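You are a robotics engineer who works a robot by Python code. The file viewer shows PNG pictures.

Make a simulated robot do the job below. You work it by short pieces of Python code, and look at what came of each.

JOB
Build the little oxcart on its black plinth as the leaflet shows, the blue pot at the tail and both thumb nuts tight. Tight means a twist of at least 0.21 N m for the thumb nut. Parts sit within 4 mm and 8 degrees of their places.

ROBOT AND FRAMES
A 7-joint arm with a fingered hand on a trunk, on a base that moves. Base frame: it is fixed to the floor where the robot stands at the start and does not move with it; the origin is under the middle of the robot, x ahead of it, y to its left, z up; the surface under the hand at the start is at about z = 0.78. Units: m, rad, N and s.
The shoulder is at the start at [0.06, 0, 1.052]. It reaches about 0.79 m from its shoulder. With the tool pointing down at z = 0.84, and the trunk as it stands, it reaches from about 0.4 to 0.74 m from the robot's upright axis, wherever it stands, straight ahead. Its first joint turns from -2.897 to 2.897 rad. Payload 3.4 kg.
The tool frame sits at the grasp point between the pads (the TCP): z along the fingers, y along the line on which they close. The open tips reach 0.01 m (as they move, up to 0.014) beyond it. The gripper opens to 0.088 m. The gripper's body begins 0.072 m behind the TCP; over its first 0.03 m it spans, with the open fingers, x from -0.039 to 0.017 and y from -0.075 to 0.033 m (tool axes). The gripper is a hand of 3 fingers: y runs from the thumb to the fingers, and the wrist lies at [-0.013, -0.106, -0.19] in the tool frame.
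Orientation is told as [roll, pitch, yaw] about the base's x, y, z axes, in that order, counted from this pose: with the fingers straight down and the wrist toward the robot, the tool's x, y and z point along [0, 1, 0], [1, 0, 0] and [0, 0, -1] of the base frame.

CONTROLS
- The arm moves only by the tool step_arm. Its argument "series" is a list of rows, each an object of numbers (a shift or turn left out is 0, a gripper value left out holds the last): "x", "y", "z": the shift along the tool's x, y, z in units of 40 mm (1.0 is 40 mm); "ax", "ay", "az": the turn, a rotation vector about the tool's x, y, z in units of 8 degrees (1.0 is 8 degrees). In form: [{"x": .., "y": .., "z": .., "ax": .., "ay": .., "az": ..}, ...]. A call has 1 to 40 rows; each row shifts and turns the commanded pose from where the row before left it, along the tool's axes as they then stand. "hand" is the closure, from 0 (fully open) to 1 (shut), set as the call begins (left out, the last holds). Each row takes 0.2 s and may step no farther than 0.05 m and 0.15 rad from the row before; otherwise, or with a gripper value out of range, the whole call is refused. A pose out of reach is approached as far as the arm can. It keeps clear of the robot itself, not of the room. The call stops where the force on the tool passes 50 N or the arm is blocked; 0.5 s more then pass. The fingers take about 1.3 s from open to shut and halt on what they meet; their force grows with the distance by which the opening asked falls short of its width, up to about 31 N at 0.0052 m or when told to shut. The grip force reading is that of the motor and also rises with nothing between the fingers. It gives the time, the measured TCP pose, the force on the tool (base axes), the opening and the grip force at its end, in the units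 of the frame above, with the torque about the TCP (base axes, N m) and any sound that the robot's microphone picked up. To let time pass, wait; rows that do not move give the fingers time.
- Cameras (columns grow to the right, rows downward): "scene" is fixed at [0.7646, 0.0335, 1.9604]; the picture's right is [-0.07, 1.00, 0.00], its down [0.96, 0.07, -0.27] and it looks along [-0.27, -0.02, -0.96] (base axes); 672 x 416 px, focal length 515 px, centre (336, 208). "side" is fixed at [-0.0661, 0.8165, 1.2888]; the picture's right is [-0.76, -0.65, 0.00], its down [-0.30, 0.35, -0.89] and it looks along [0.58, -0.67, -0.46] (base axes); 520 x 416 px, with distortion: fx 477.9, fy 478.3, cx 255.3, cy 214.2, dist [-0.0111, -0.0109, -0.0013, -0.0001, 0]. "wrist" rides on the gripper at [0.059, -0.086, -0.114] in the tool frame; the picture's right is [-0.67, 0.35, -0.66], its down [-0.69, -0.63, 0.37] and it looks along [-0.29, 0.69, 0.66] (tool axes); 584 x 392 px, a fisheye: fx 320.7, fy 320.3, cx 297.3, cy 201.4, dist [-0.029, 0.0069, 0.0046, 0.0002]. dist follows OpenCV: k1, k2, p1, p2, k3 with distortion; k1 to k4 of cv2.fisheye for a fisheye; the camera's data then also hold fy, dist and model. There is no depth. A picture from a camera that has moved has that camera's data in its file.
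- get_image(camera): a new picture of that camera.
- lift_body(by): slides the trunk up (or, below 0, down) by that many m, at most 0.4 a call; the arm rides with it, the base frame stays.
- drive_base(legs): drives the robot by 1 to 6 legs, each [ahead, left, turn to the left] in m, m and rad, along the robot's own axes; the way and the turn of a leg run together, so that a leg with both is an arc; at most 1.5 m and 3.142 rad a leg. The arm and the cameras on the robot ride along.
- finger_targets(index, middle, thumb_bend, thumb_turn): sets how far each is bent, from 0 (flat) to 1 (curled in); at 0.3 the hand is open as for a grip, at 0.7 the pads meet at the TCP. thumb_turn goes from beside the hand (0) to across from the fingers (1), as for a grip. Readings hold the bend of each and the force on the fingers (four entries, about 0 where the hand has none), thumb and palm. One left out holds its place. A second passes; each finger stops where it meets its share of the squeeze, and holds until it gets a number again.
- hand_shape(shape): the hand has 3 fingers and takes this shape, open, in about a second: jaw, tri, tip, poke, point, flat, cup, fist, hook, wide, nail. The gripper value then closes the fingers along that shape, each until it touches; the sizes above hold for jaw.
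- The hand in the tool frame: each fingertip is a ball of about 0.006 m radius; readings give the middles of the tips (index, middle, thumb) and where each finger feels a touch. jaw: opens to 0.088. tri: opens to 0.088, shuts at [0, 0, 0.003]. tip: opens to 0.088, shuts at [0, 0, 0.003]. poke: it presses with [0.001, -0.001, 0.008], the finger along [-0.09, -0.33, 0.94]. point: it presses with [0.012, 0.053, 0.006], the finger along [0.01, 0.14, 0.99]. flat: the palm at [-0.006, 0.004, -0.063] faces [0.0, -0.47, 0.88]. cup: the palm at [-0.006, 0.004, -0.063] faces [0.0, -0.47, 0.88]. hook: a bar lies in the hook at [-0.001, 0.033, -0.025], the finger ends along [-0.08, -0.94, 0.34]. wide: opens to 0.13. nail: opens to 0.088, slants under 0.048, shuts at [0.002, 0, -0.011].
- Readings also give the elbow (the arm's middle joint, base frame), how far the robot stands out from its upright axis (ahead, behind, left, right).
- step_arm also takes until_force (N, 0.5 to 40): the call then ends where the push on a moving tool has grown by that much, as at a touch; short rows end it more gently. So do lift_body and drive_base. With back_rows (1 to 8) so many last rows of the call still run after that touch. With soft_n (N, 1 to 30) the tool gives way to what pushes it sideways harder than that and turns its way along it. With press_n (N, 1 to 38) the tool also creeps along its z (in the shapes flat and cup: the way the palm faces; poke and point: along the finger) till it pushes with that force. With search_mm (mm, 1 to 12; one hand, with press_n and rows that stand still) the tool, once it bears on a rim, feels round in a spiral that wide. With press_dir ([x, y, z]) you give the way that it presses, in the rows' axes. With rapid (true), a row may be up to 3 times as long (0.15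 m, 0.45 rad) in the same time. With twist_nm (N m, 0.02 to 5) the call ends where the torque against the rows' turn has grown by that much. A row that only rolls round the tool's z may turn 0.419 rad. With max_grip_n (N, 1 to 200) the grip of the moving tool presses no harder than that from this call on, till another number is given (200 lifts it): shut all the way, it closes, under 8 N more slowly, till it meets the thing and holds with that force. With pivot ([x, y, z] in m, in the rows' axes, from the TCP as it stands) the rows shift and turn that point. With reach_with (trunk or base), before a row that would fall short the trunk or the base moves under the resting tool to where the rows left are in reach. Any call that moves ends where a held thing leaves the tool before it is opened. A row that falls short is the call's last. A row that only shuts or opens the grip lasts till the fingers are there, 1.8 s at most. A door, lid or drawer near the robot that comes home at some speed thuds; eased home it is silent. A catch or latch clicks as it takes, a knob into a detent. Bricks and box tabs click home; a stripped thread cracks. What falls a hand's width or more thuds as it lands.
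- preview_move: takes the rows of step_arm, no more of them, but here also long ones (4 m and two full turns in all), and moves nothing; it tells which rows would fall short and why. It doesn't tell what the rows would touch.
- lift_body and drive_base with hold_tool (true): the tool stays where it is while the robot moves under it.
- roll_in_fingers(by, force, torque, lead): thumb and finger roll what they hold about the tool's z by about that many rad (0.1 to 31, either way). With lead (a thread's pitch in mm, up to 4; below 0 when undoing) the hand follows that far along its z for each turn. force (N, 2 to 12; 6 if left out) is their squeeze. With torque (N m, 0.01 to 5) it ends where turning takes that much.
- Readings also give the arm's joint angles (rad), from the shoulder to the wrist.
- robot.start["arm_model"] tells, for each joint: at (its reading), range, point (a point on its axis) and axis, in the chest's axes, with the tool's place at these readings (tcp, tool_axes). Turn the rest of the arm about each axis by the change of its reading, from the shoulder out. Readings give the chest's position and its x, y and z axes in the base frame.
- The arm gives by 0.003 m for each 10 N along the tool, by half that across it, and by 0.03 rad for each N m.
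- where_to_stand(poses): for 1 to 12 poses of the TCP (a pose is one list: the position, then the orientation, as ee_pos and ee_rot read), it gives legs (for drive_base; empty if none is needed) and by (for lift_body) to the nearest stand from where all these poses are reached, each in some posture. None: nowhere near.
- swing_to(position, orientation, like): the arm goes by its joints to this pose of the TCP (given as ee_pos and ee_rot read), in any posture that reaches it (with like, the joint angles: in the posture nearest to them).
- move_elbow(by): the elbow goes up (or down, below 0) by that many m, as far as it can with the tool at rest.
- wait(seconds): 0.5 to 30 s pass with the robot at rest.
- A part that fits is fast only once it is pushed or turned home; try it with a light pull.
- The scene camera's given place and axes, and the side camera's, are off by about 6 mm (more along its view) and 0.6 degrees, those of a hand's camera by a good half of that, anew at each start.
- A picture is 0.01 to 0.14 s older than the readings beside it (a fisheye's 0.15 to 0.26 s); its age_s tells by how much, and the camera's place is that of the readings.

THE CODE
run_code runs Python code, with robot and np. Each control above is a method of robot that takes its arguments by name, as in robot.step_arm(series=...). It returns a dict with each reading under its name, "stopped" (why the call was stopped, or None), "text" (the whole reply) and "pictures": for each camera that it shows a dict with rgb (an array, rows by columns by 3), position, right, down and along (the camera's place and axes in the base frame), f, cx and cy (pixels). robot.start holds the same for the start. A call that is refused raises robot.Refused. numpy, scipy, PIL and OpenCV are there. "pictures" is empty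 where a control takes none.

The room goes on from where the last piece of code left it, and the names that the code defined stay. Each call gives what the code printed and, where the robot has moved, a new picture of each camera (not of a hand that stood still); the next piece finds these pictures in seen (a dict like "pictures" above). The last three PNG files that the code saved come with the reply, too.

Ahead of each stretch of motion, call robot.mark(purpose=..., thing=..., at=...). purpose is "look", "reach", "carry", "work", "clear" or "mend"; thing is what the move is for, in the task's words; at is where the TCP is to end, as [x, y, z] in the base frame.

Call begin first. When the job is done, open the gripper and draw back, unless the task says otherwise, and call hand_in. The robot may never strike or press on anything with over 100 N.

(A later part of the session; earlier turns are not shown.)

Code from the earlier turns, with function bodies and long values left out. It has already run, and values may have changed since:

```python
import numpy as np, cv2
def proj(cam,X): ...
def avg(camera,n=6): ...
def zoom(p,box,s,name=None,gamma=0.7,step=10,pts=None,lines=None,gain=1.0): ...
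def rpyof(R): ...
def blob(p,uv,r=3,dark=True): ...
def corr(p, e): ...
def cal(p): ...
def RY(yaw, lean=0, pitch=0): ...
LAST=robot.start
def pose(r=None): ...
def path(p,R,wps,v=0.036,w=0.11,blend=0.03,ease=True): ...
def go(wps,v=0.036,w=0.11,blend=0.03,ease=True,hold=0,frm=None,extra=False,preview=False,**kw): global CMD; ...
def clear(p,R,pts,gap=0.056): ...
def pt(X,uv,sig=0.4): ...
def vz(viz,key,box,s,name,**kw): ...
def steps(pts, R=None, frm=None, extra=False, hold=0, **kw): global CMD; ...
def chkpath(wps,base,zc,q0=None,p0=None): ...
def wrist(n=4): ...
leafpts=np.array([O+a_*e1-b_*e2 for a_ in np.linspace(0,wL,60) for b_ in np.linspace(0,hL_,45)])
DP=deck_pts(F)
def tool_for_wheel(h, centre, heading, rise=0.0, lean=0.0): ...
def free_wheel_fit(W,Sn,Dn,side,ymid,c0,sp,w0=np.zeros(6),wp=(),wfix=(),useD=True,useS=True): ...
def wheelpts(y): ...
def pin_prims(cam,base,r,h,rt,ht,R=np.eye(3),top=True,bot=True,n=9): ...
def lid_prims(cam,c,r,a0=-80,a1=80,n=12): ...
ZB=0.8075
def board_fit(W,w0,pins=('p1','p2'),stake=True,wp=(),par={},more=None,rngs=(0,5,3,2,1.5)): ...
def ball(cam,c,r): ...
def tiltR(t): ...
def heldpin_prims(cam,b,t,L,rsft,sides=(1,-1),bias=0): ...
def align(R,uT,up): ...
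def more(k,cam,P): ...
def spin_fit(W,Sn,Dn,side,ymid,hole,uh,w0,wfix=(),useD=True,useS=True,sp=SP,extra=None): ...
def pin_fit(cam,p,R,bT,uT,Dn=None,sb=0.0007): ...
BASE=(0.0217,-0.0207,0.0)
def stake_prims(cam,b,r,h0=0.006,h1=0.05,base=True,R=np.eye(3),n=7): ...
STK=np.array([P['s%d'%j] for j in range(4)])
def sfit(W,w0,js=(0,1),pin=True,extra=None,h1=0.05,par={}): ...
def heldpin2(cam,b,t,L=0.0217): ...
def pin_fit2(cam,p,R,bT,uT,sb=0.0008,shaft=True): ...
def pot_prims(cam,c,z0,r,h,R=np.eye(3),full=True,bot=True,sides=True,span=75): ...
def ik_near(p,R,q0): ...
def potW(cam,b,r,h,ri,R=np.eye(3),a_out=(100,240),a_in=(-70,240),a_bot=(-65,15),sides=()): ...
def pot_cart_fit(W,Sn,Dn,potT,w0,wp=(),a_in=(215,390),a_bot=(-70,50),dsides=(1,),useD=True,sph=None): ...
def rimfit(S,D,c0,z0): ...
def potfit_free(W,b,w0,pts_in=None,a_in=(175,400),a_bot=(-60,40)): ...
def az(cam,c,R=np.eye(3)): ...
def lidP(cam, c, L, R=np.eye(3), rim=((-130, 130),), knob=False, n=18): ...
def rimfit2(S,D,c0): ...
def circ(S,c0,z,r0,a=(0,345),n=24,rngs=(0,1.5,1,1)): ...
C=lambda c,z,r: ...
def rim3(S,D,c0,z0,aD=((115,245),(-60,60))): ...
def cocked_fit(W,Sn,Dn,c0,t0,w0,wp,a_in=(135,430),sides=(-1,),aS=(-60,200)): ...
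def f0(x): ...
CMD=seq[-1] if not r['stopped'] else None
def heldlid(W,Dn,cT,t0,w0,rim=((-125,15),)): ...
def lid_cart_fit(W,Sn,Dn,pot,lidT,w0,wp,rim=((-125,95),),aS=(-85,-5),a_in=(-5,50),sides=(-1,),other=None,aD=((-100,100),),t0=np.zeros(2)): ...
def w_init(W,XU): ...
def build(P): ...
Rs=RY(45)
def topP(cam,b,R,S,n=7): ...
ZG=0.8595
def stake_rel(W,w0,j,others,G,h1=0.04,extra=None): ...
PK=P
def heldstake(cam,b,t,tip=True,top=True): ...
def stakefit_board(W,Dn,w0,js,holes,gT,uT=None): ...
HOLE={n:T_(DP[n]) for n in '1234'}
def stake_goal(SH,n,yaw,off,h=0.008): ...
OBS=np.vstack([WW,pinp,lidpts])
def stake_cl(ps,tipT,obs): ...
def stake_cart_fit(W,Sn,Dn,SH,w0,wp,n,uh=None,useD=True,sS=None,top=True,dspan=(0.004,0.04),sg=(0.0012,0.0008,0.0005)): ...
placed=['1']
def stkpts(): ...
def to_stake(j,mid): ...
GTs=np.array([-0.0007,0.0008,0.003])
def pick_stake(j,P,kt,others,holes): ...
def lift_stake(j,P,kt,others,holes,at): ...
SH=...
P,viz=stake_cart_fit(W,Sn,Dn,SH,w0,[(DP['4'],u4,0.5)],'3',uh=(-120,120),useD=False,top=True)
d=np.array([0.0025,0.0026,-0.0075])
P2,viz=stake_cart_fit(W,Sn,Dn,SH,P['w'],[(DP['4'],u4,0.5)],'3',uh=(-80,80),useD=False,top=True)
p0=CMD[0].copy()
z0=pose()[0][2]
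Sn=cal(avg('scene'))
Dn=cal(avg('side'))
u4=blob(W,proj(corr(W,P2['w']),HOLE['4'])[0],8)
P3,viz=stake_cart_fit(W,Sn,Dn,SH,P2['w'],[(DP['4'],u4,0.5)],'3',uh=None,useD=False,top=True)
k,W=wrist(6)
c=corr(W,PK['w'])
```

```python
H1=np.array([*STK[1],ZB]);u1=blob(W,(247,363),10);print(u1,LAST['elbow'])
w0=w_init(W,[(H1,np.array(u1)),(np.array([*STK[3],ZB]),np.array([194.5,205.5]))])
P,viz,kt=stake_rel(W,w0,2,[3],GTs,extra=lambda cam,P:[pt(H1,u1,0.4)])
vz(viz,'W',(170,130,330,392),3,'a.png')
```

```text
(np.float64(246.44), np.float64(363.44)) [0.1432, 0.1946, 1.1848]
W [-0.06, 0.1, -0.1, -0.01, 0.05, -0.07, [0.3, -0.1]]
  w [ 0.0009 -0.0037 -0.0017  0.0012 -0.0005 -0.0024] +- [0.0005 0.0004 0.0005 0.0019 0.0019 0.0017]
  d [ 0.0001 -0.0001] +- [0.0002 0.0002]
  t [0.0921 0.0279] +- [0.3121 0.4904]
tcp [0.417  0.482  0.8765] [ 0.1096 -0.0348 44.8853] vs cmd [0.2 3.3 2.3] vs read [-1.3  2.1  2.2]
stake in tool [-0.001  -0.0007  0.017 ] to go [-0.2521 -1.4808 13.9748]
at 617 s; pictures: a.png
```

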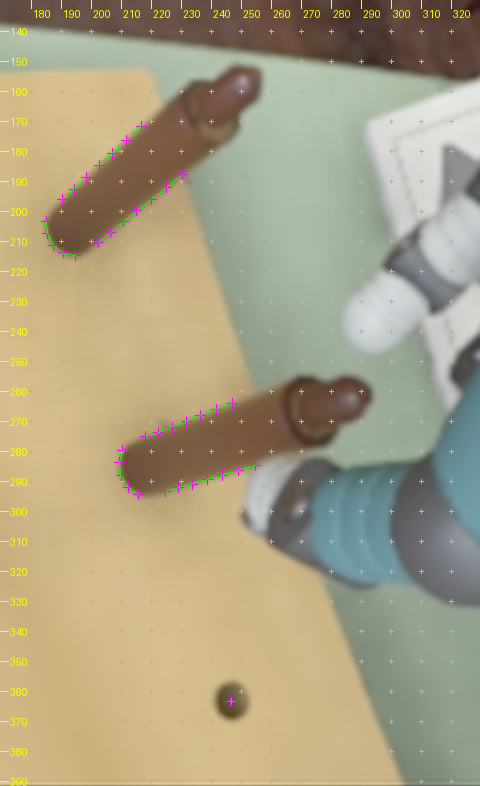

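```python
P,kt,ok=pick_stake(2,P,kt,[3],[H1]);print(ok)
if ok:
    PK=P
    SH=lift_stake(2,P,kt,[3],[H1],HOLE['4']+[0,0,0.055])
```

```text
t 618.3 stop None pos [0.4176, 0.479, 0.8603] rpy [ 0.23 -0.11 44.75] F [-0.2, 0.0, 0.2] T [0.02, 0.0, 0.01] gap 0.0274 grip 0.1 q [-1.37  0.93 -0.59  1.33  0.69  0.4  -0.21]
  err mm [1.7 1.5 0.1] ff [0.0, 0.0, 0.1, 0.0, 0.0, 0.0] meanF [-0.39, 0.5, -0.12]
W [-0.04, 0.04, -0.01, -0.02, 0.01, -0.1, [0.1, -0.2]]
  w [-0.0009 -0.0037  0.0003  0.0014 -0.0008 -0.0025] +- [0.0004 0.0004 0.0005 0.0019 0.0019 0.0016]
  d [ 0.0002 -0.    ] +- [0.0002 0.0002]
  t [0.0358 0.0128] +- [0.3042 0.4891]
tcp [0.4158 0.4812 0.8607] [ 0.0646 -0.0646 44.9847] vs cmd [-0.1  3.7  0.5] vs read [-1.8  2.2  0.4]
stake in tool [-0.0011  0.0008  0.0012] to go [-0.4225  0.0278 -1.7985]
True
t 620.2 stop None pos [0.4176, 0.479, 0.8603] rpy [ 0.23 -0.11 44.75] F [-0.3, 0.0, 0.3] T [-0.01, -0.01, 0.03] gap 0.0079 grip 7.7 q [-1.37  0.93 -0.59  1.33  0.69  0.4  -0.21]
[[0.0013, 0.0083, 0.0032], [-0.0068, -0.0037, -0.0458], [0.0001, -0.0116, 0.0019]] [[0.0014, 0.0052, 0.0039], None, [0.0, -0.0074, 0.0018]] [6.6, 0.0, 0.0, 0.0, 6.7, 0.0]
t 621.8 stop None pos [0.4163, 0.4778, 0.8965] rpy [ 0.23 -0.17 44.98] F [-0.6, -0.1, -1.0] T [0.01, -0.01, 0.0] gap 0.0098 grip 8.0 q [-1.4   0.87 -0.64  1.33  0.65  0.47 -0.17]
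  err mm [0.4 0.3 1.3] ff [7.2, 0.0, 0.0, 0.0, 7.1, 0.0] meanF [0.12, -0.32, 0.35]
W131 [[0.0005, 0.0085, 0.0044], [-0.0069, -0.0018, -0.0496], [0.0012, -0.0101, 0.0015]] [[0.0012, 0.0055, 0.003], None, [0.0009, -0.0069, 0.0021]]
W [-0.03, -0.05, -0.14, -0.19, 0.02, 0.01, 0.27, [-0.1, -0.3], [0.2, -0.4], -0.08, 0.04, -0.14]
D [-0.03, 0.17]
  w [-0.0011 -0.0017  0.0014  0.0015 -0.0006 -0.0023] +- [0.0005 0.0004 0.0005 0.0019 0.0019 0.0016]
  g [-0.0016 -0.0006  0.0007] +- [0.0003 0.0004 0.0005]
  t [0.8847 0.8928] +- [0.195  0.3752]
  db [-0.0003 -0.0004 -0.    ] +- [0.0004 0.0003 0.0004]
base in tool [-0.0007 -0.0007  0.0527] axis [-0.0174  0.0022 -0.9998] off [-0.8854  3.128  -0.82  ]
at 622 s; pictures: scene, wrist, side, a.png, b.png, c.png
```

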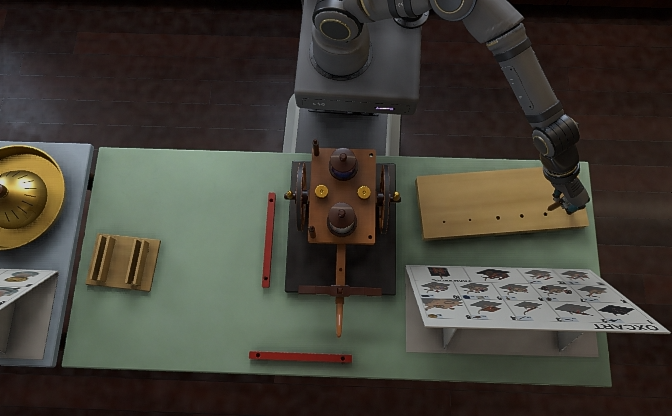

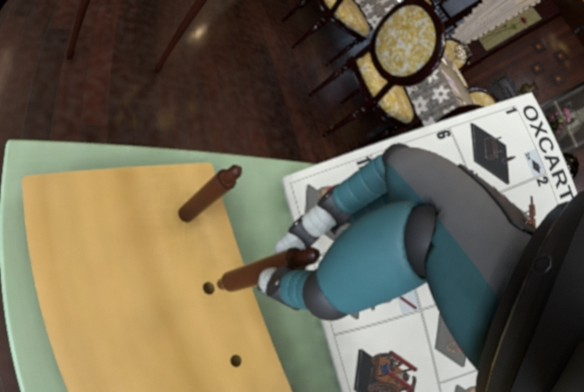

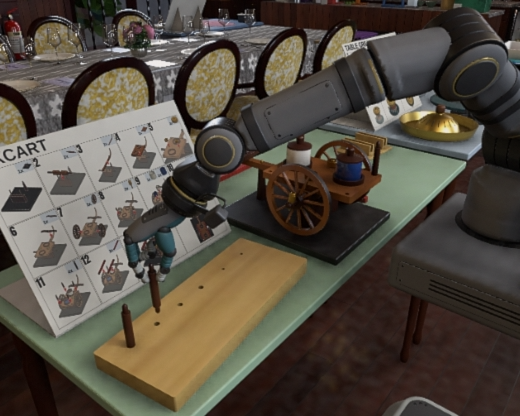

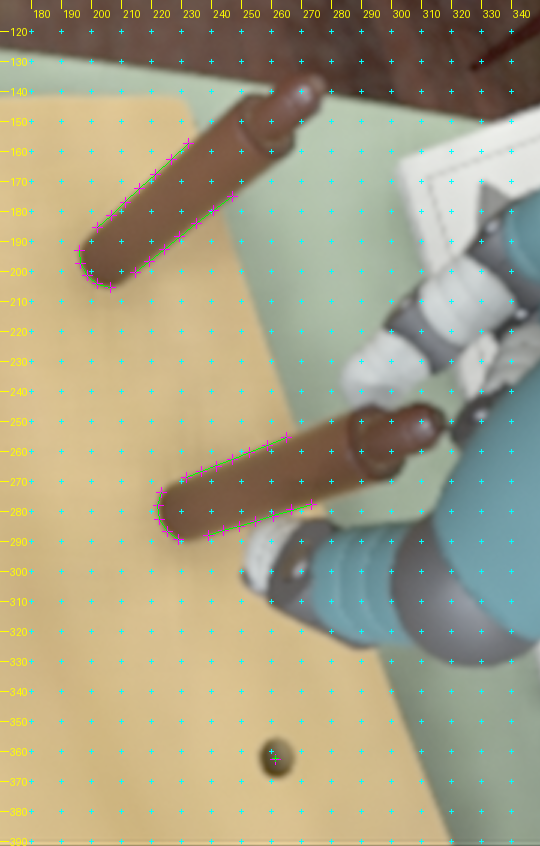

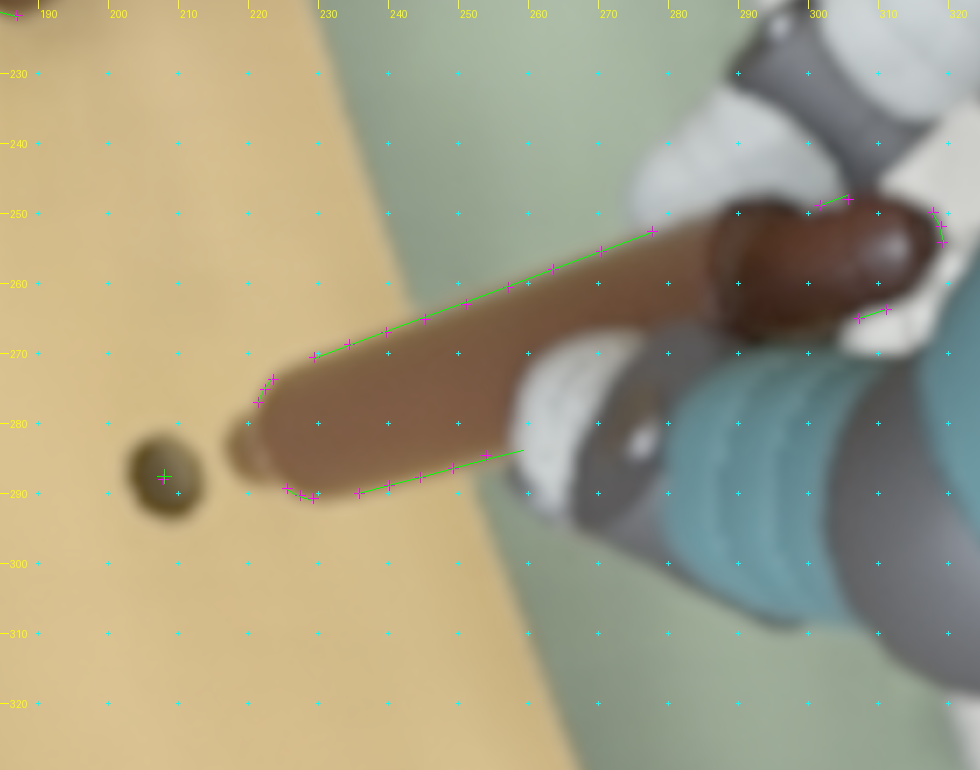

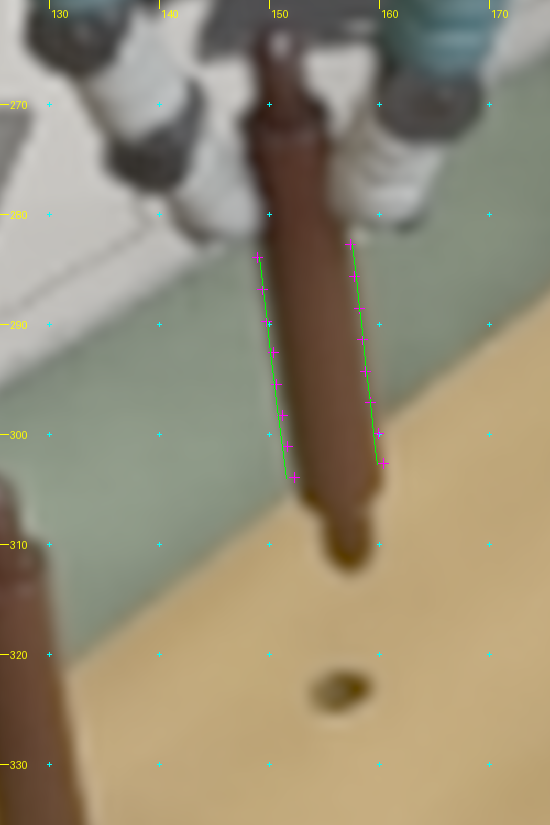

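```python
hv,Rn,tipT=stake_goal(SH,'4',20,np.array([-0.0008,0.0018,0.0005]),h=0.009)
print(hv,np.degrees(rpyof(Rn)))
p,R=CMD
wps=[(np.array([0.419,0.47,0.955]),Rs),(np.array([0.45,0.32,1.015]),RY(38)),(np.array([0.51,0.15,1.035]),RY(26)),(hv+[0,0,0.045],Rn),(hv,Rn)]
ps=path(p,R,wps,0.033,0.11,0.03,True)
rest=np.array([[*s,z] for s in STK[3:] for z in np.arange(0.81,0.885,0.01)])
obs=np.vstack([OBS,stkpts(),rest,leafpts])
c1=[float(clear(a,b,obs,0.014)[0]) for a,b in ps];c2=stake_cl(ps,tipT,obs);print(c1);print(c2)
q=chkpath(wps,BASE,1.048,np.array(LAST['joint angles']))
if min(c1)>12 and min(c2)>12:
    go(wps,v=0.033,hold=2)
    k,W=wrist(6);print(k,LAST['fingertips'],LAST.get('touch'));Sn=cal(avg('scene'));Dn=cal(avg('side'))
    c=corr(W,SH['w'])
    zoom(W,(0,0,584,392),2,'a.png',pts=proj(c,np.array([HOLE[n] for n in '1234'])))
```

```text
[0.5243 0.0761 0.9762] [-0.9992 -0.1235 20.0011]
[47.9, 65.6, 95.7, 125.2, 154.8, 173.4, 175.1, 174.3, 169.5, 150.0, 128.2, 110.3, 97.9, 89.2, 84.6, 59.9, 39.6, 31.1]
[54, 58, 76, 107, 138, 160, 162, 161, 156, 140, 114, 88, 67, 50, 44, 38, 35, 32]
[0.419 0.47  0.955] [-1.04  0.67 -0.08  1.29 -0.14  0.55  0.3 ] 0.0 0.0 elbow [0.18 0.14 1.23]
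[0.45  0.32  1.015] [-0.75  0.24 -0.01  1.73 -0.09  0.53  0.14] 0.0 0.0 elbow [0.15 0.04 1.29]
[0.51  0.15  1.035] [-0.34  0.08 -0.01  1.86  0.15  0.56 -0.23] 0.0 0.0 elbow [ 0.13 -0.    1.31]
[0.524 0.076 1.021] [-0.16  0.07 -0.01  1.92  0.21  0.52 -0.35] 0.0 0.0 elbow [ 0.13 -0.01  1.31]
[0.524 0.076 0.976] [-0.15  0.13  0.    2.    0.28  0.38 -0.43] 0.0 0.0 elbow [ 0.15 -0.01  1.3 ]
t 625.9 stop None pos [0.5236, 0.077, 0.9754] rpy [-1.03 -0.17 19.94] F [-0.1, 0.2, 0.0] T [-0.02, -0.01, 0.02] gap 0.0083 grip 8.3 q [-1.02  0.22 -0.95  2.    0.71  0.45 -0.77]
  rows 20 err mm [-0.7  0.9 -0.8] deg [-0.01 -0.06 -0.06]
W132 [[0.0014, 0.0085, 0.0031], [-0.0069, -0.0018, -0.0496], [0.0012, -0.0101, 0.0015]] [[-0.0002, 0.0049, 0.0031], None, [0.0003, -0.0064, 0.003]]
at 626 s; pictures: scene, wrist, side, a.png
```

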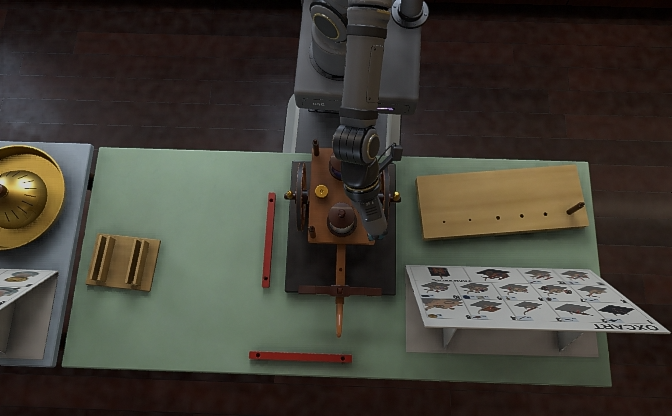

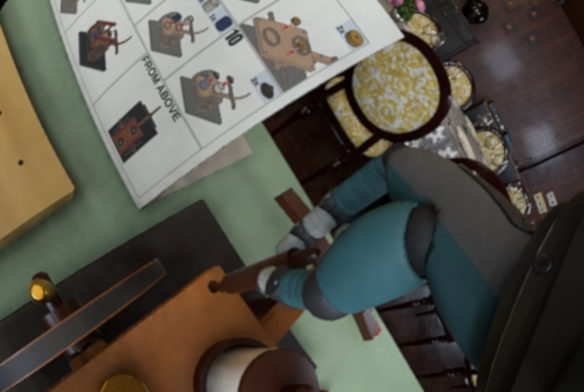

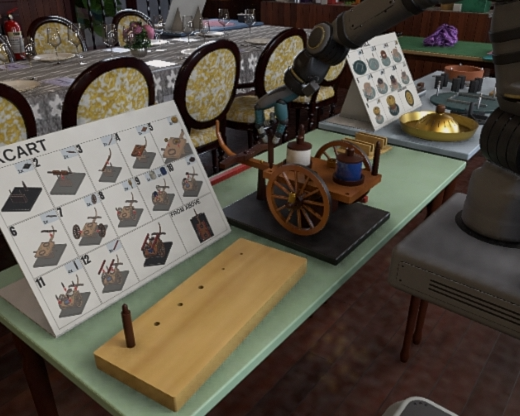

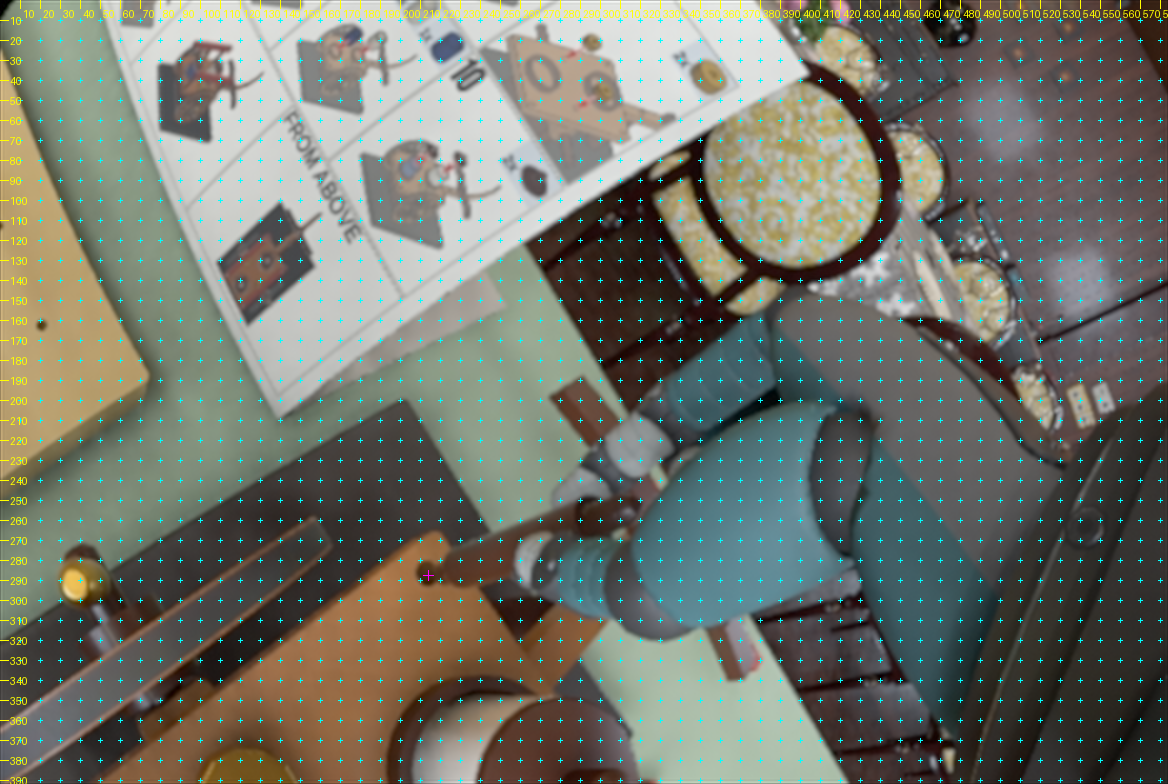

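```python
w0=w_init(W,[(HOLE['4'],np.array([214,286.0]))])
P,viz=stake_cart_fit(W,Sn,Dn,SH,w0,[],'4',uh=(-100,100),useD=True,top=False,dspan=(0.003,0.03))
vz(viz,'W',(185,230,325,320),8,'a.png');vz(viz,'W',(0,170,330,392),3,'b.png')
u,v=proj(Dn,P['p'])[0].astype(int);vz(viz,'D',(u-30,v-15,u+30,v+50),14,'c.png')
```

```text
W [-0.39, 0.04, -0.13, 0.01, -0.15, -0.21, 1.27, -0.08, -0.05, -0.29]
S [0.09, None, -0.3, 0.19, 0.35, -0.96, -0.82, -0.73]
D [-0.14, -0.42, -0.3, 0.59, -0.41, 0.04, -0.06, -0.0, -0.0, 0.09]
  c [-0.0067  0.0079 -0.3125] +- [0.0002 0.0002 0.0818]
  g [-0.0018 -0.0012  0.0005] +- [0.0004 0.0005 0.0005]
  t [-1.0402  0.4673] +- [0.3615 0.7676]
  db [-0.0001 -0.0001  0.    ] +- [0.0004 0.0004 0.0004]
  dh [-0.0003 -0.    ] +- [0.0003 0.0002]
  w [-0.0013 -0.0006  0.0017  0.0009 -0.0017 -0.0059] +- [0.0004 0.0007 0.0007 0.0021 0.0016 0.0019]
tcp [0.525  0.0775 0.9741] [-1.21 -0.08 20.17] vs cmd [ 0.6  1.3 -2.1] vs read [ 1.4  0.5 -1.3]
tip [0.5239 0.0742 0.9106] hole [0.5234 0.076  0.904 ] to go [-0.5478  1.855  -6.6001] tilt [-1.0402  0.4673]
at 626 s; pictures: a.png, b.png, c.png
```

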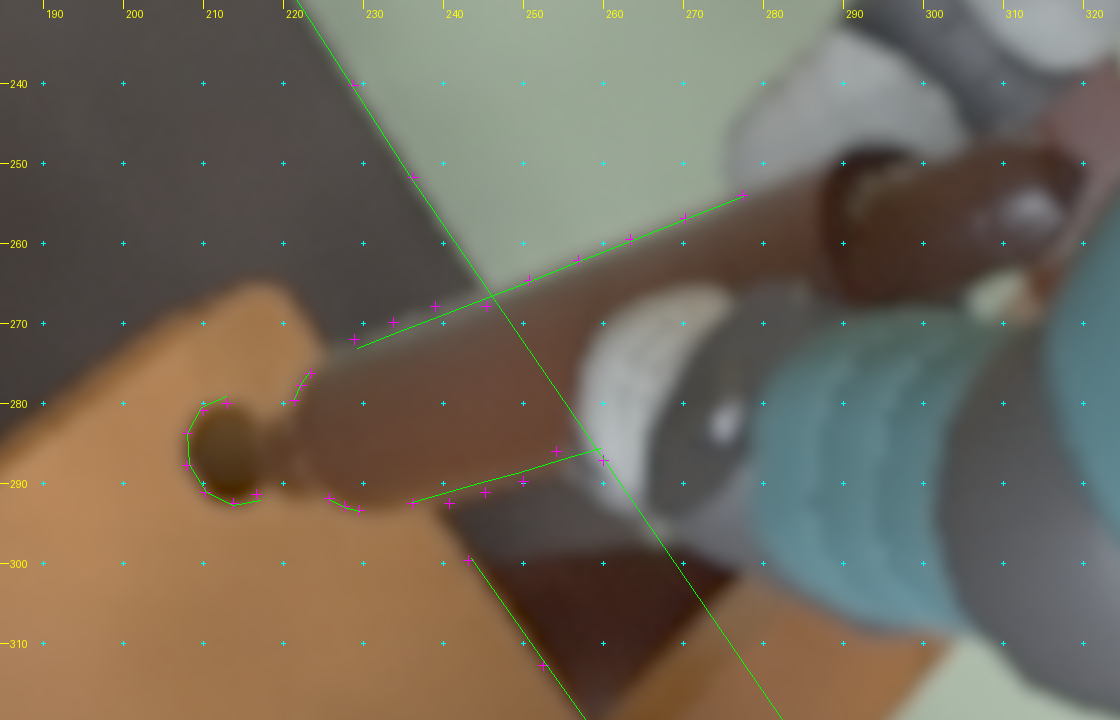

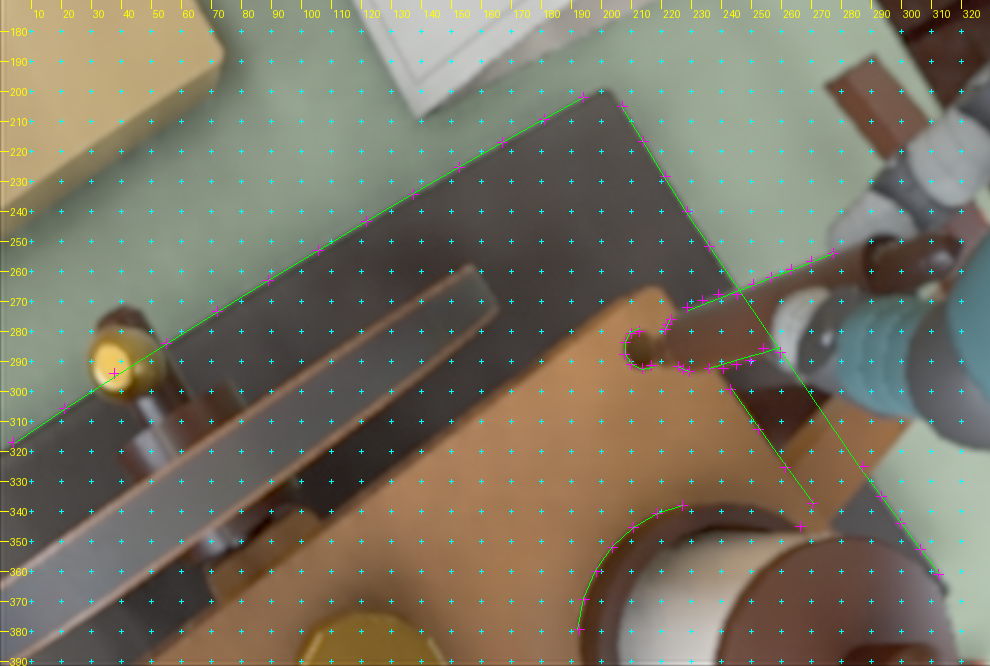

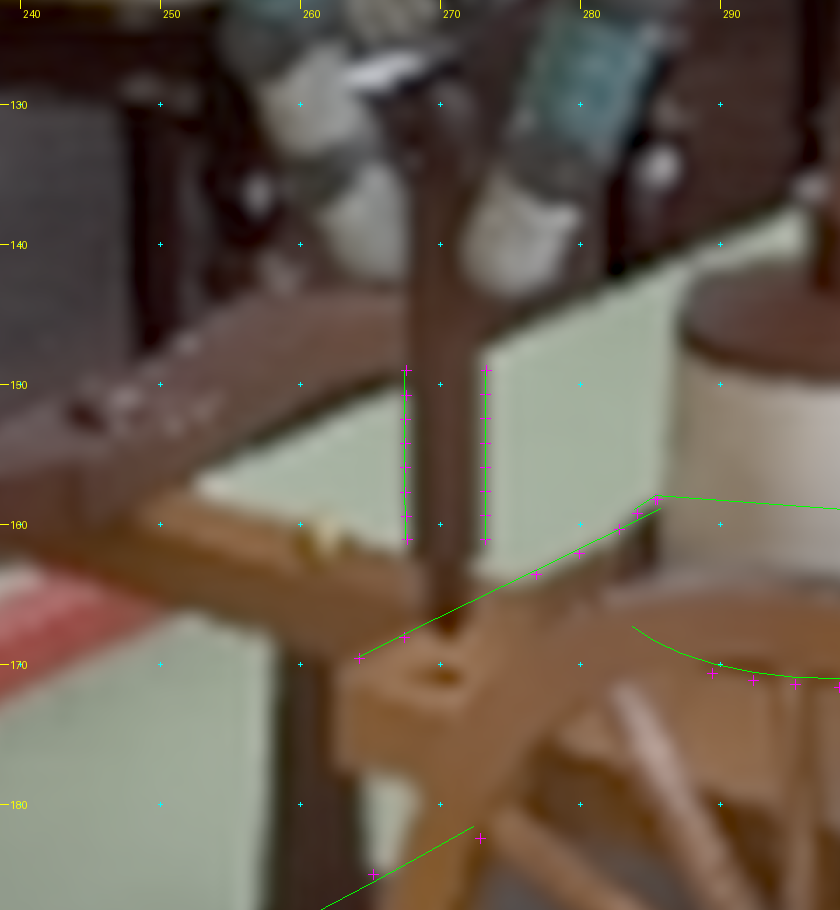

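```python
p0=CMD[0].copy();d=np.array([-0.0002,0.0018,-0.0042])
steps([p0+d*[0.7,0.7,0.4],p0+d],hold=2,until_force=3.0)
k,W=wrist(6);print(k);Sn=cal(avg('scene'));Dn=cal(avg('side'))
P2,viz=stake_cart_fit(W,Sn,Dn,SH,P['w'],[],'4',uh=(-75,70),useD=True,top=False,dspan=(0.003,0.03))
vz(viz,'W',(185,230,325,320),8,'a.png');zoom(W,(195,260,255,305),18,'b.png',gamma=0.7);zoom(Dn,(255,150,285,182),28,'c.png',gamma=0.7)
```

```text
t 626.9 stop None pos [0.5237, 0.0781, 0.9721] rpy [-1.09 -0.11 19.82] F [0.3, -1.1, 0.3] T [0.01, 0.02, 0.04] gap 0.0083 grip 8.1 q [-1.01  0.22 -0.94  2.01  0.72  0.44 -0.78]
  err mm [-0.4  0.2  0.1] ff [6.6, 0.0, 0.0, 0.1, 6.4, 0.0] meanF [-0.24, -0.07, -0.13]
W133
W [-0.53, 0.27, -0.11, -0.11, -0.02, -0.14, 0.63, 0.07, -0.08, 0.04]
S [0.06, 0.04, -0.28, 0.19, 0.3, -1.02, -0.72, -0.76]
D [-0.14, -0.42, -0.34, 0.66, -0.42, 0.07, -0.05, 0.03, 0.02, -0.07]
  c [-0.0067  0.0078 -0.2291] +- [0.0002 0.0002 0.0813]
  g [-0.0019 -0.001   0.0006] +- [0.0004 0.0005 0.0005]
  t [-1.2502  0.6031] +- [0.3598 0.7689]
  db [-0. -0.  0.] +- [0.0004 0.0004 0.0004]
  dh [-0.0003  0.    ] +- [0.0003 0.0002]
  w [-0.0015 -0.0015  0.002   0.0017 -0.0008 -0.0072] +- [0.0004 0.0007 0.0007 0.0021 0.0016 0.002 ]
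tcp [0.5243 0.0796 0.9701] [-1.34 -0.05 20.23] vs cmd [ 0.2  1.7 -1.9] vs read [ 0.6  1.5 -2. ]
tip [0.5234 0.0761 0.9065] hole [0.5233 0.0762 0.904 ] to go [-0.1331  0.1    -2.4717] tilt [-1.2502  0.6031]
at 627 s; pictures: scene, wrist, side, a.png, b.png, c.png
```

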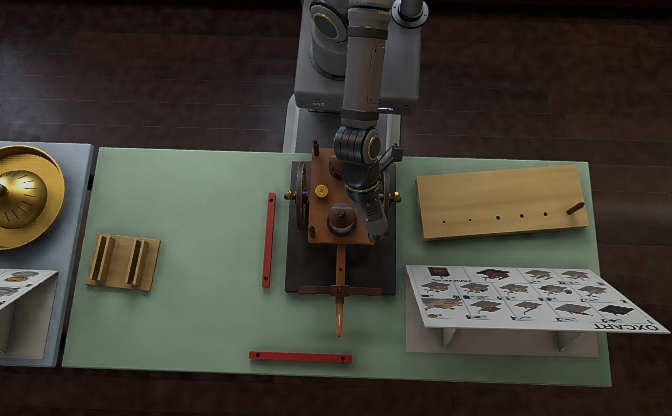

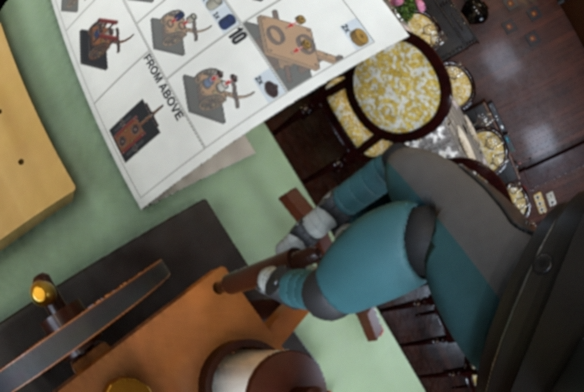

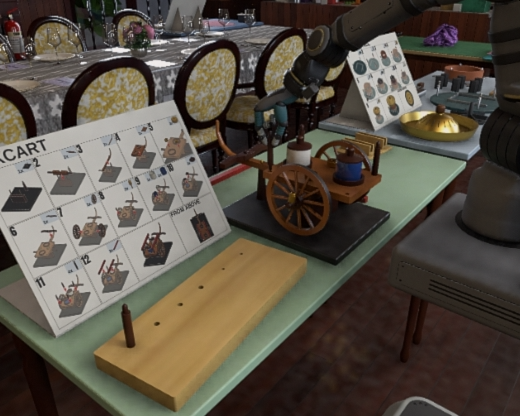

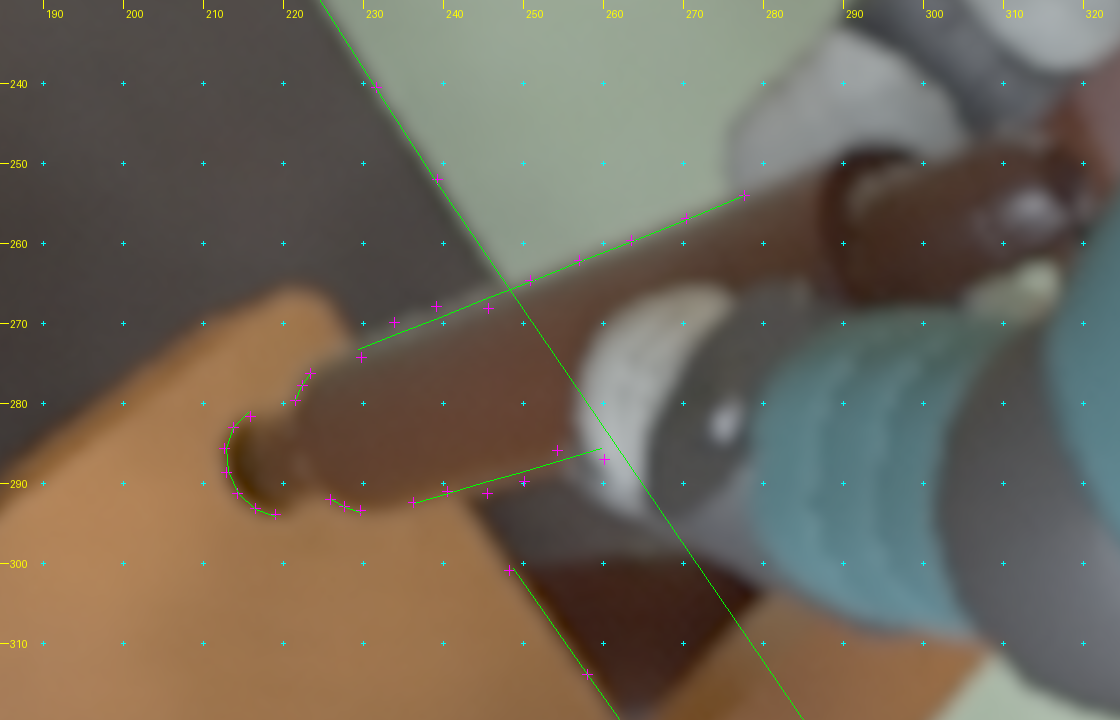

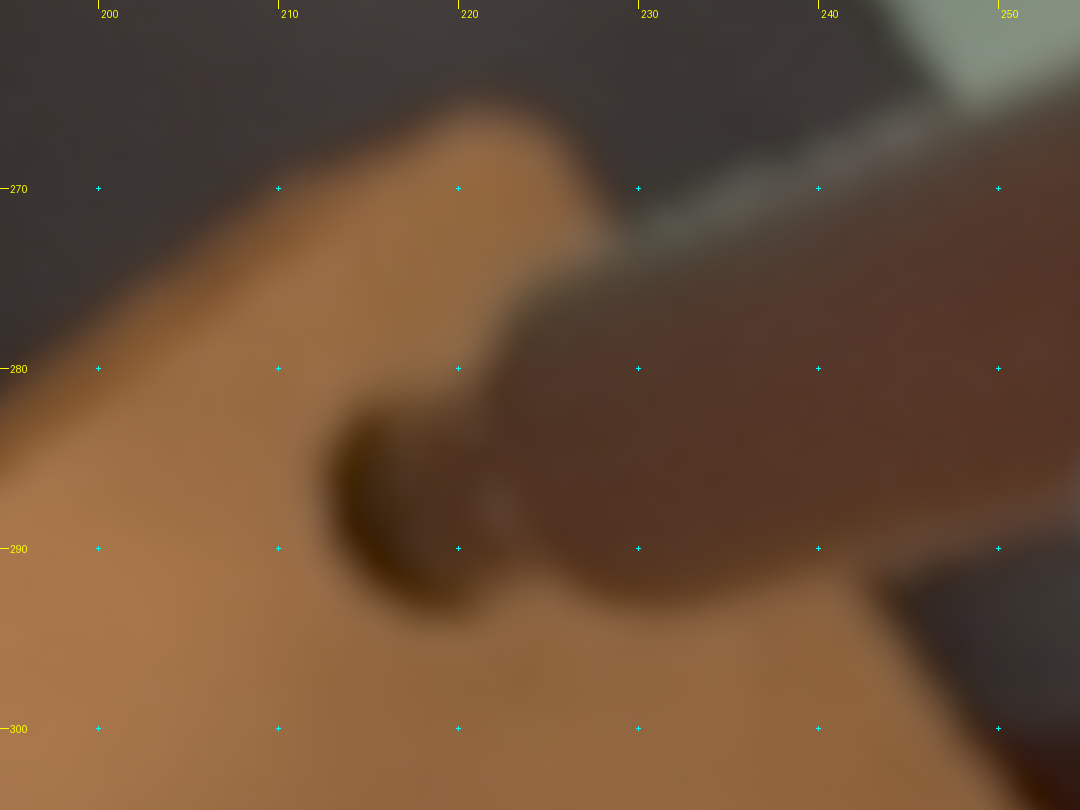

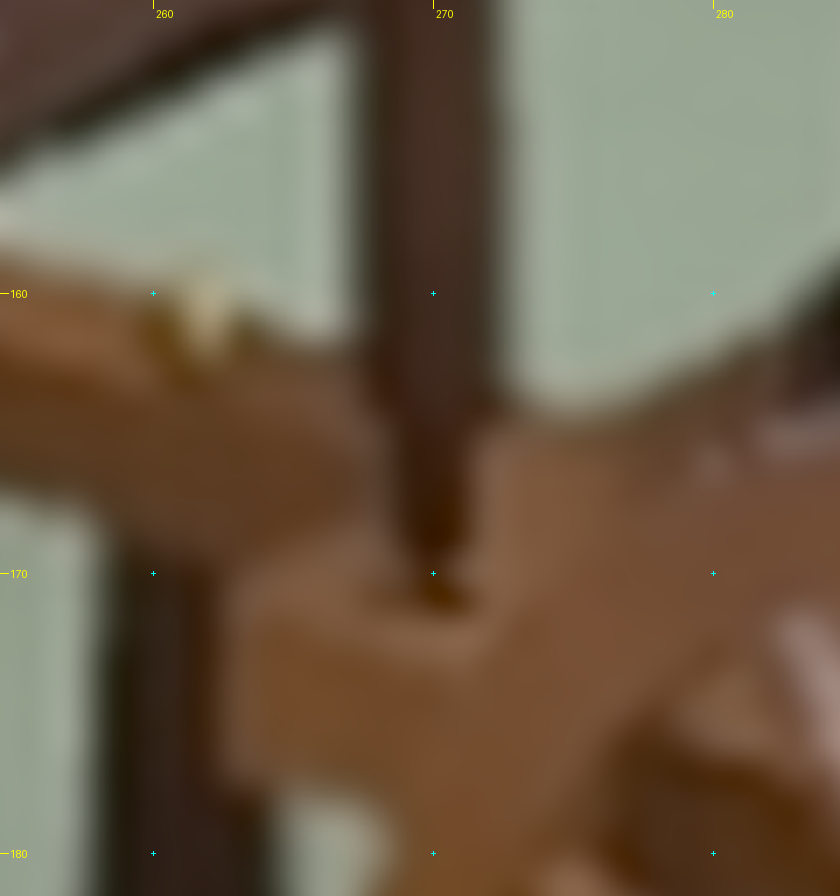

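```python
p0=CMD[0].copy();z0=pose()[0][2]
steps([p0+[0,0,-z] for z in (0.0015,0.003,0.0045,0.0065,0.0085,0.0105,0.0125,0.014,0.015)],hold=2,until_force=2.8)
print('travel',(z0-pose()[0][2])*1000,LAST.get('touch'))
k,W=wrist(6);print(k);Sn=cal(avg('scene'));Dn=cal(avg('side'))
P3,viz=stake_cart_fit(W,Sn,Dn,SH,P2['w'],[],'4',uh=None,useD=True,top=False,dspan=(0.012,0.04))
vz(viz,'W',(185,230,325,320),8,'a.png');zoom(Dn,(255,150,285,182),28,'c.png',gamma=0.7)
```

```text
t 629.3 stop None pos [0.5246, 0.0777, 0.9562] rpy [-1.09 -0.11 19.82] F [1.0, 0.3, -0.3] T [-0.01, 0.0, -0.02] gap 0.0083 grip 7.9 q [-0.96  0.25 -0.88  2.02  0.81  0.41 -0.86]
  err mm [ 0.5 -0.2 -0.8] ff [6.6, 0.0, 0.0, 0.0, 6.5, 0.1] meanF [0.08, 0.0, -0.11]
travel 15.899999999999913 [[-0.0002, 0.0053, 0.0031], None, [0.0003, -0.0061, 0.0009]]
W134
W [-0.33, -0.08, 0.02, 0.01, -0.04, -0.08, 0.0, 0.07, -0.05]
S [0.04, 0.32, -0.29, 0.19, 0.33, -1.03, -0.76, -0.75]
D [-0.2, -0.41, -0.36, 0.16, -0.44, 0.16, -0.01, 0.02, -0.09, -0.02]
  c [-0.0067  0.0078 -0.2457] +- [0.0002 0.0002 0.0825]
  g [-0.0024 -0.0008  0.0007] +- [0.0004 0.0005 0.0005]
  t [-1.2655  0.574 ] +- [0.3573 0.754 ]
  db [ 0.  0. -0.] +- [0.0004 0.0004 0.0004]
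  dh [0. 0.] +- [0.0005 0.0005]
  w [-0.0021 -0.001   0.0015  0.0017 -0.0011 -0.0082] +- [0.0004 0.0006 0.0007 0.0022 0.0016 0.0021]
tcp [0.5243 0.0798 0.9548] [-1.37 -0.05 20.3 ] vs cmd [ 0.1  1.9 -2.1] vs read [-0.3  2.1 -1.4]
tip [0.5237 0.0759 0.8912] hole [0.5237 0.0761 0.904 ] to go [-0.0637  0.2807 12.8296] tilt [-1.2655  0.574 ]
at 629 s; pictures: scene, wrist, side, a.png, c.png
```

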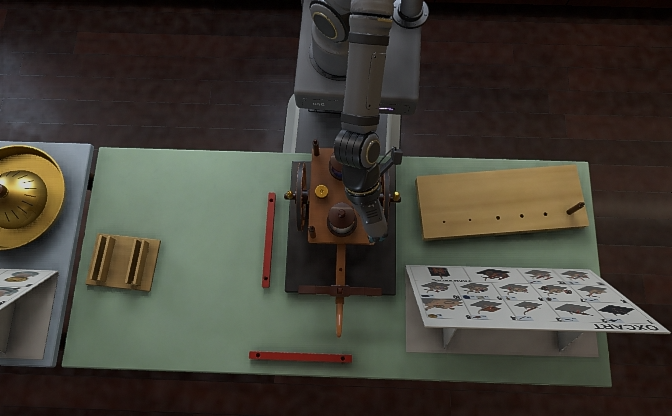

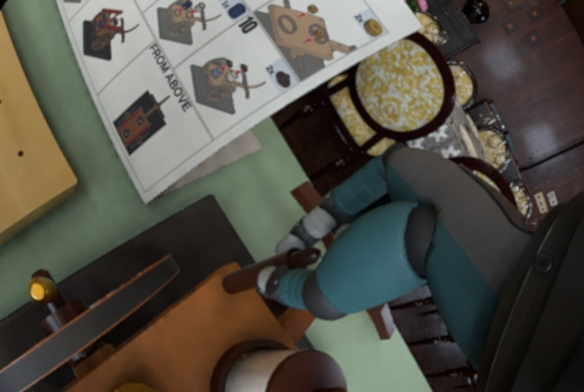

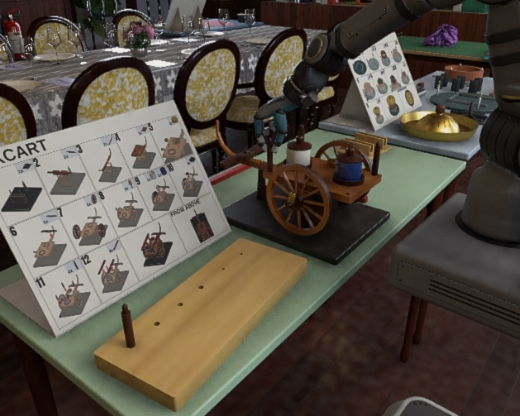

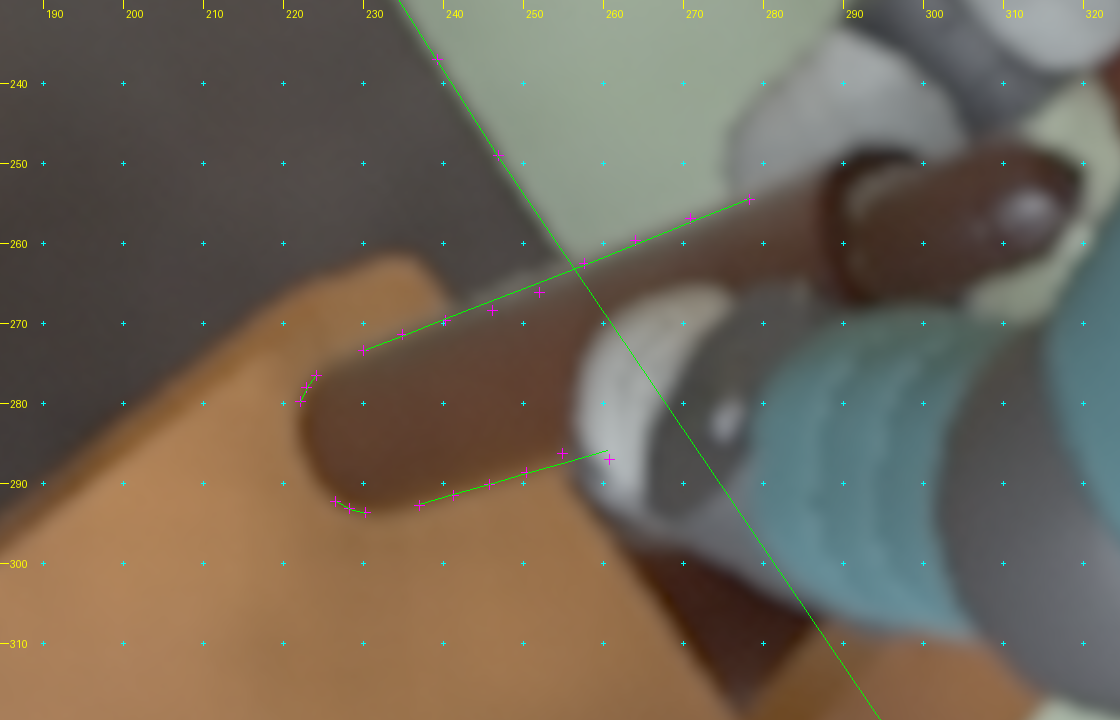

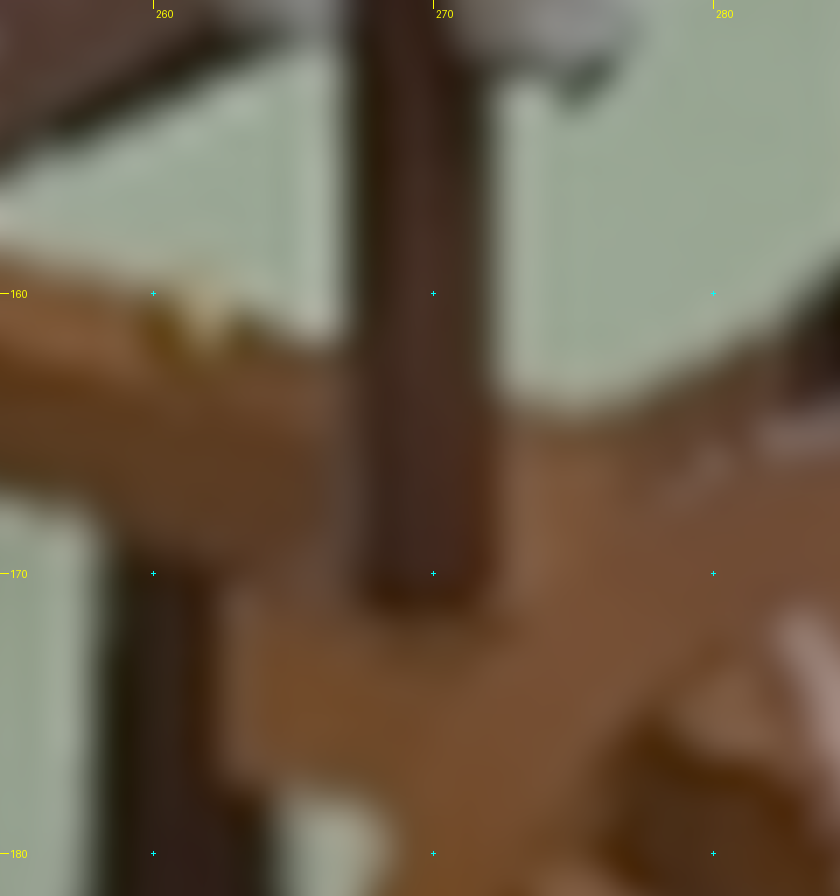

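```python
p0=CMD[0].copy();z0=pose()[0][2]
steps([p0+[0,0,-z] for z in (0.0008,0.0016,0.0024)],hold=2,until_force=2.5)
print('travel',(z0-pose()[0][2])*1000,LAST.get('touch'))
```

```text
t 630.6 stop None pos [0.525, 0.077, 0.9541] rpy [-1.03 -0.11 19.82] F [-0.6, -0.5, 2.1] T [0.0, -0.03, 0.03] gap 0.0101 grip 3.5 q [-0.94  0.26 -0.87  2.03  0.83  0.41 -0.88]
  err mm [ 0.9 -0.9 -0.5] ff [3.0, 0.0, 0.1, 0.1, 3.1, 0.0] meanF [0.14, -0.33, 2.08]
travel 2.100000000000102 [[0.0001, 0.0048, 0.0034], None, [-0.0009, -0.0079, 0.002]]
at 631 s; pictures: scene, wrist, side
```

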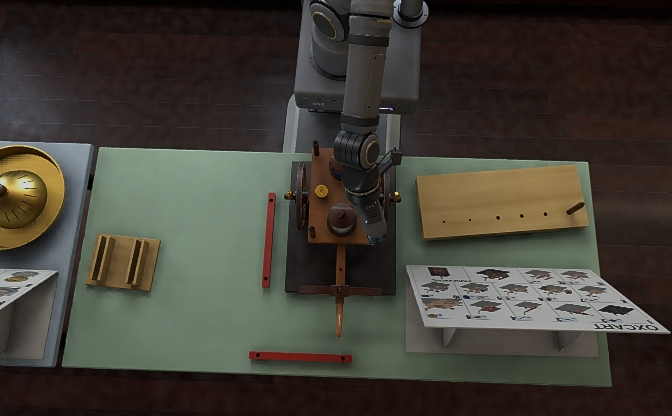

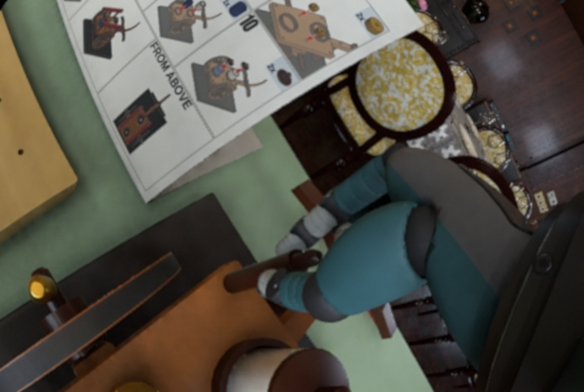

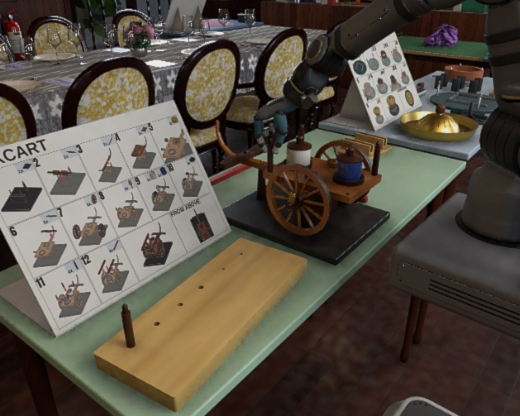

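```python
p,R=pose();off=np.array([-0.0008,0.0028,0.0003])
tg=np.array([*STK[3],ZG])-Rs@GTs-off
mid=[(np.array([0.505,0.15,1.005]),RY(26)),(np.array([0.445,0.34,0.99]),RY(40))]
wps=[(p+[0,0,0.042],R)]+mid+[(tg+[0,-0.02,0.085],Rs),(tg+[0,0,0.05],Rs),(tg+[0,0,0.0],Rs)]
go(wps,frm=(p,R),preview=True,blend=0.015)
q=chkpath(wps,BASE,1.048,np.array(LAST['joint angles']))
```

```text
18 every row is in reach
fingertips at the last pose, as now bent (base frame): [[0.412, 0.54, 0.859], [0.41, 0.527, 0.909], [0.398, 0.525, 0.86]]
[0.525 0.077 0.996] [-0.22  0.1  -0.07  1.97  0.25  0.44 -0.39] 0.0 0.0 elbow [ 0.14 -0.01  1.3 ]
[0.505 0.15  1.005] [-0.33  0.1  -0.    1.94  0.17  0.47 -0.25] 0.0 0.0 elbow [ 0.14 -0.    1.3 ]
[0.445 0.34  0.99 ] [-0.78  0.31  0.    1.72 -0.1   0.47  0.15] 0.0 0.0 elbow [0.16 0.06 1.29]
[0.408 0.513 0.947] [-1.05  0.82 -0.01  1.06 -0.26  0.64  0.42] 0.0 0.0 elbow [0.19 0.16 1.2 ]
[0.408 0.533 0.912] [-1.07  0.96 -0.    0.95 -0.28  0.63  0.46] 0.0 0.0 elbow [0.19 0.18 1.17]
[0.408 0.533 0.862] [-1.07  1.03 -0.    0.97 -0.33  0.53  0.51] 0.0 0.0 elbow [0.2  0.19 1.15]
at 631 s; pictures: scene, wrist, side
```

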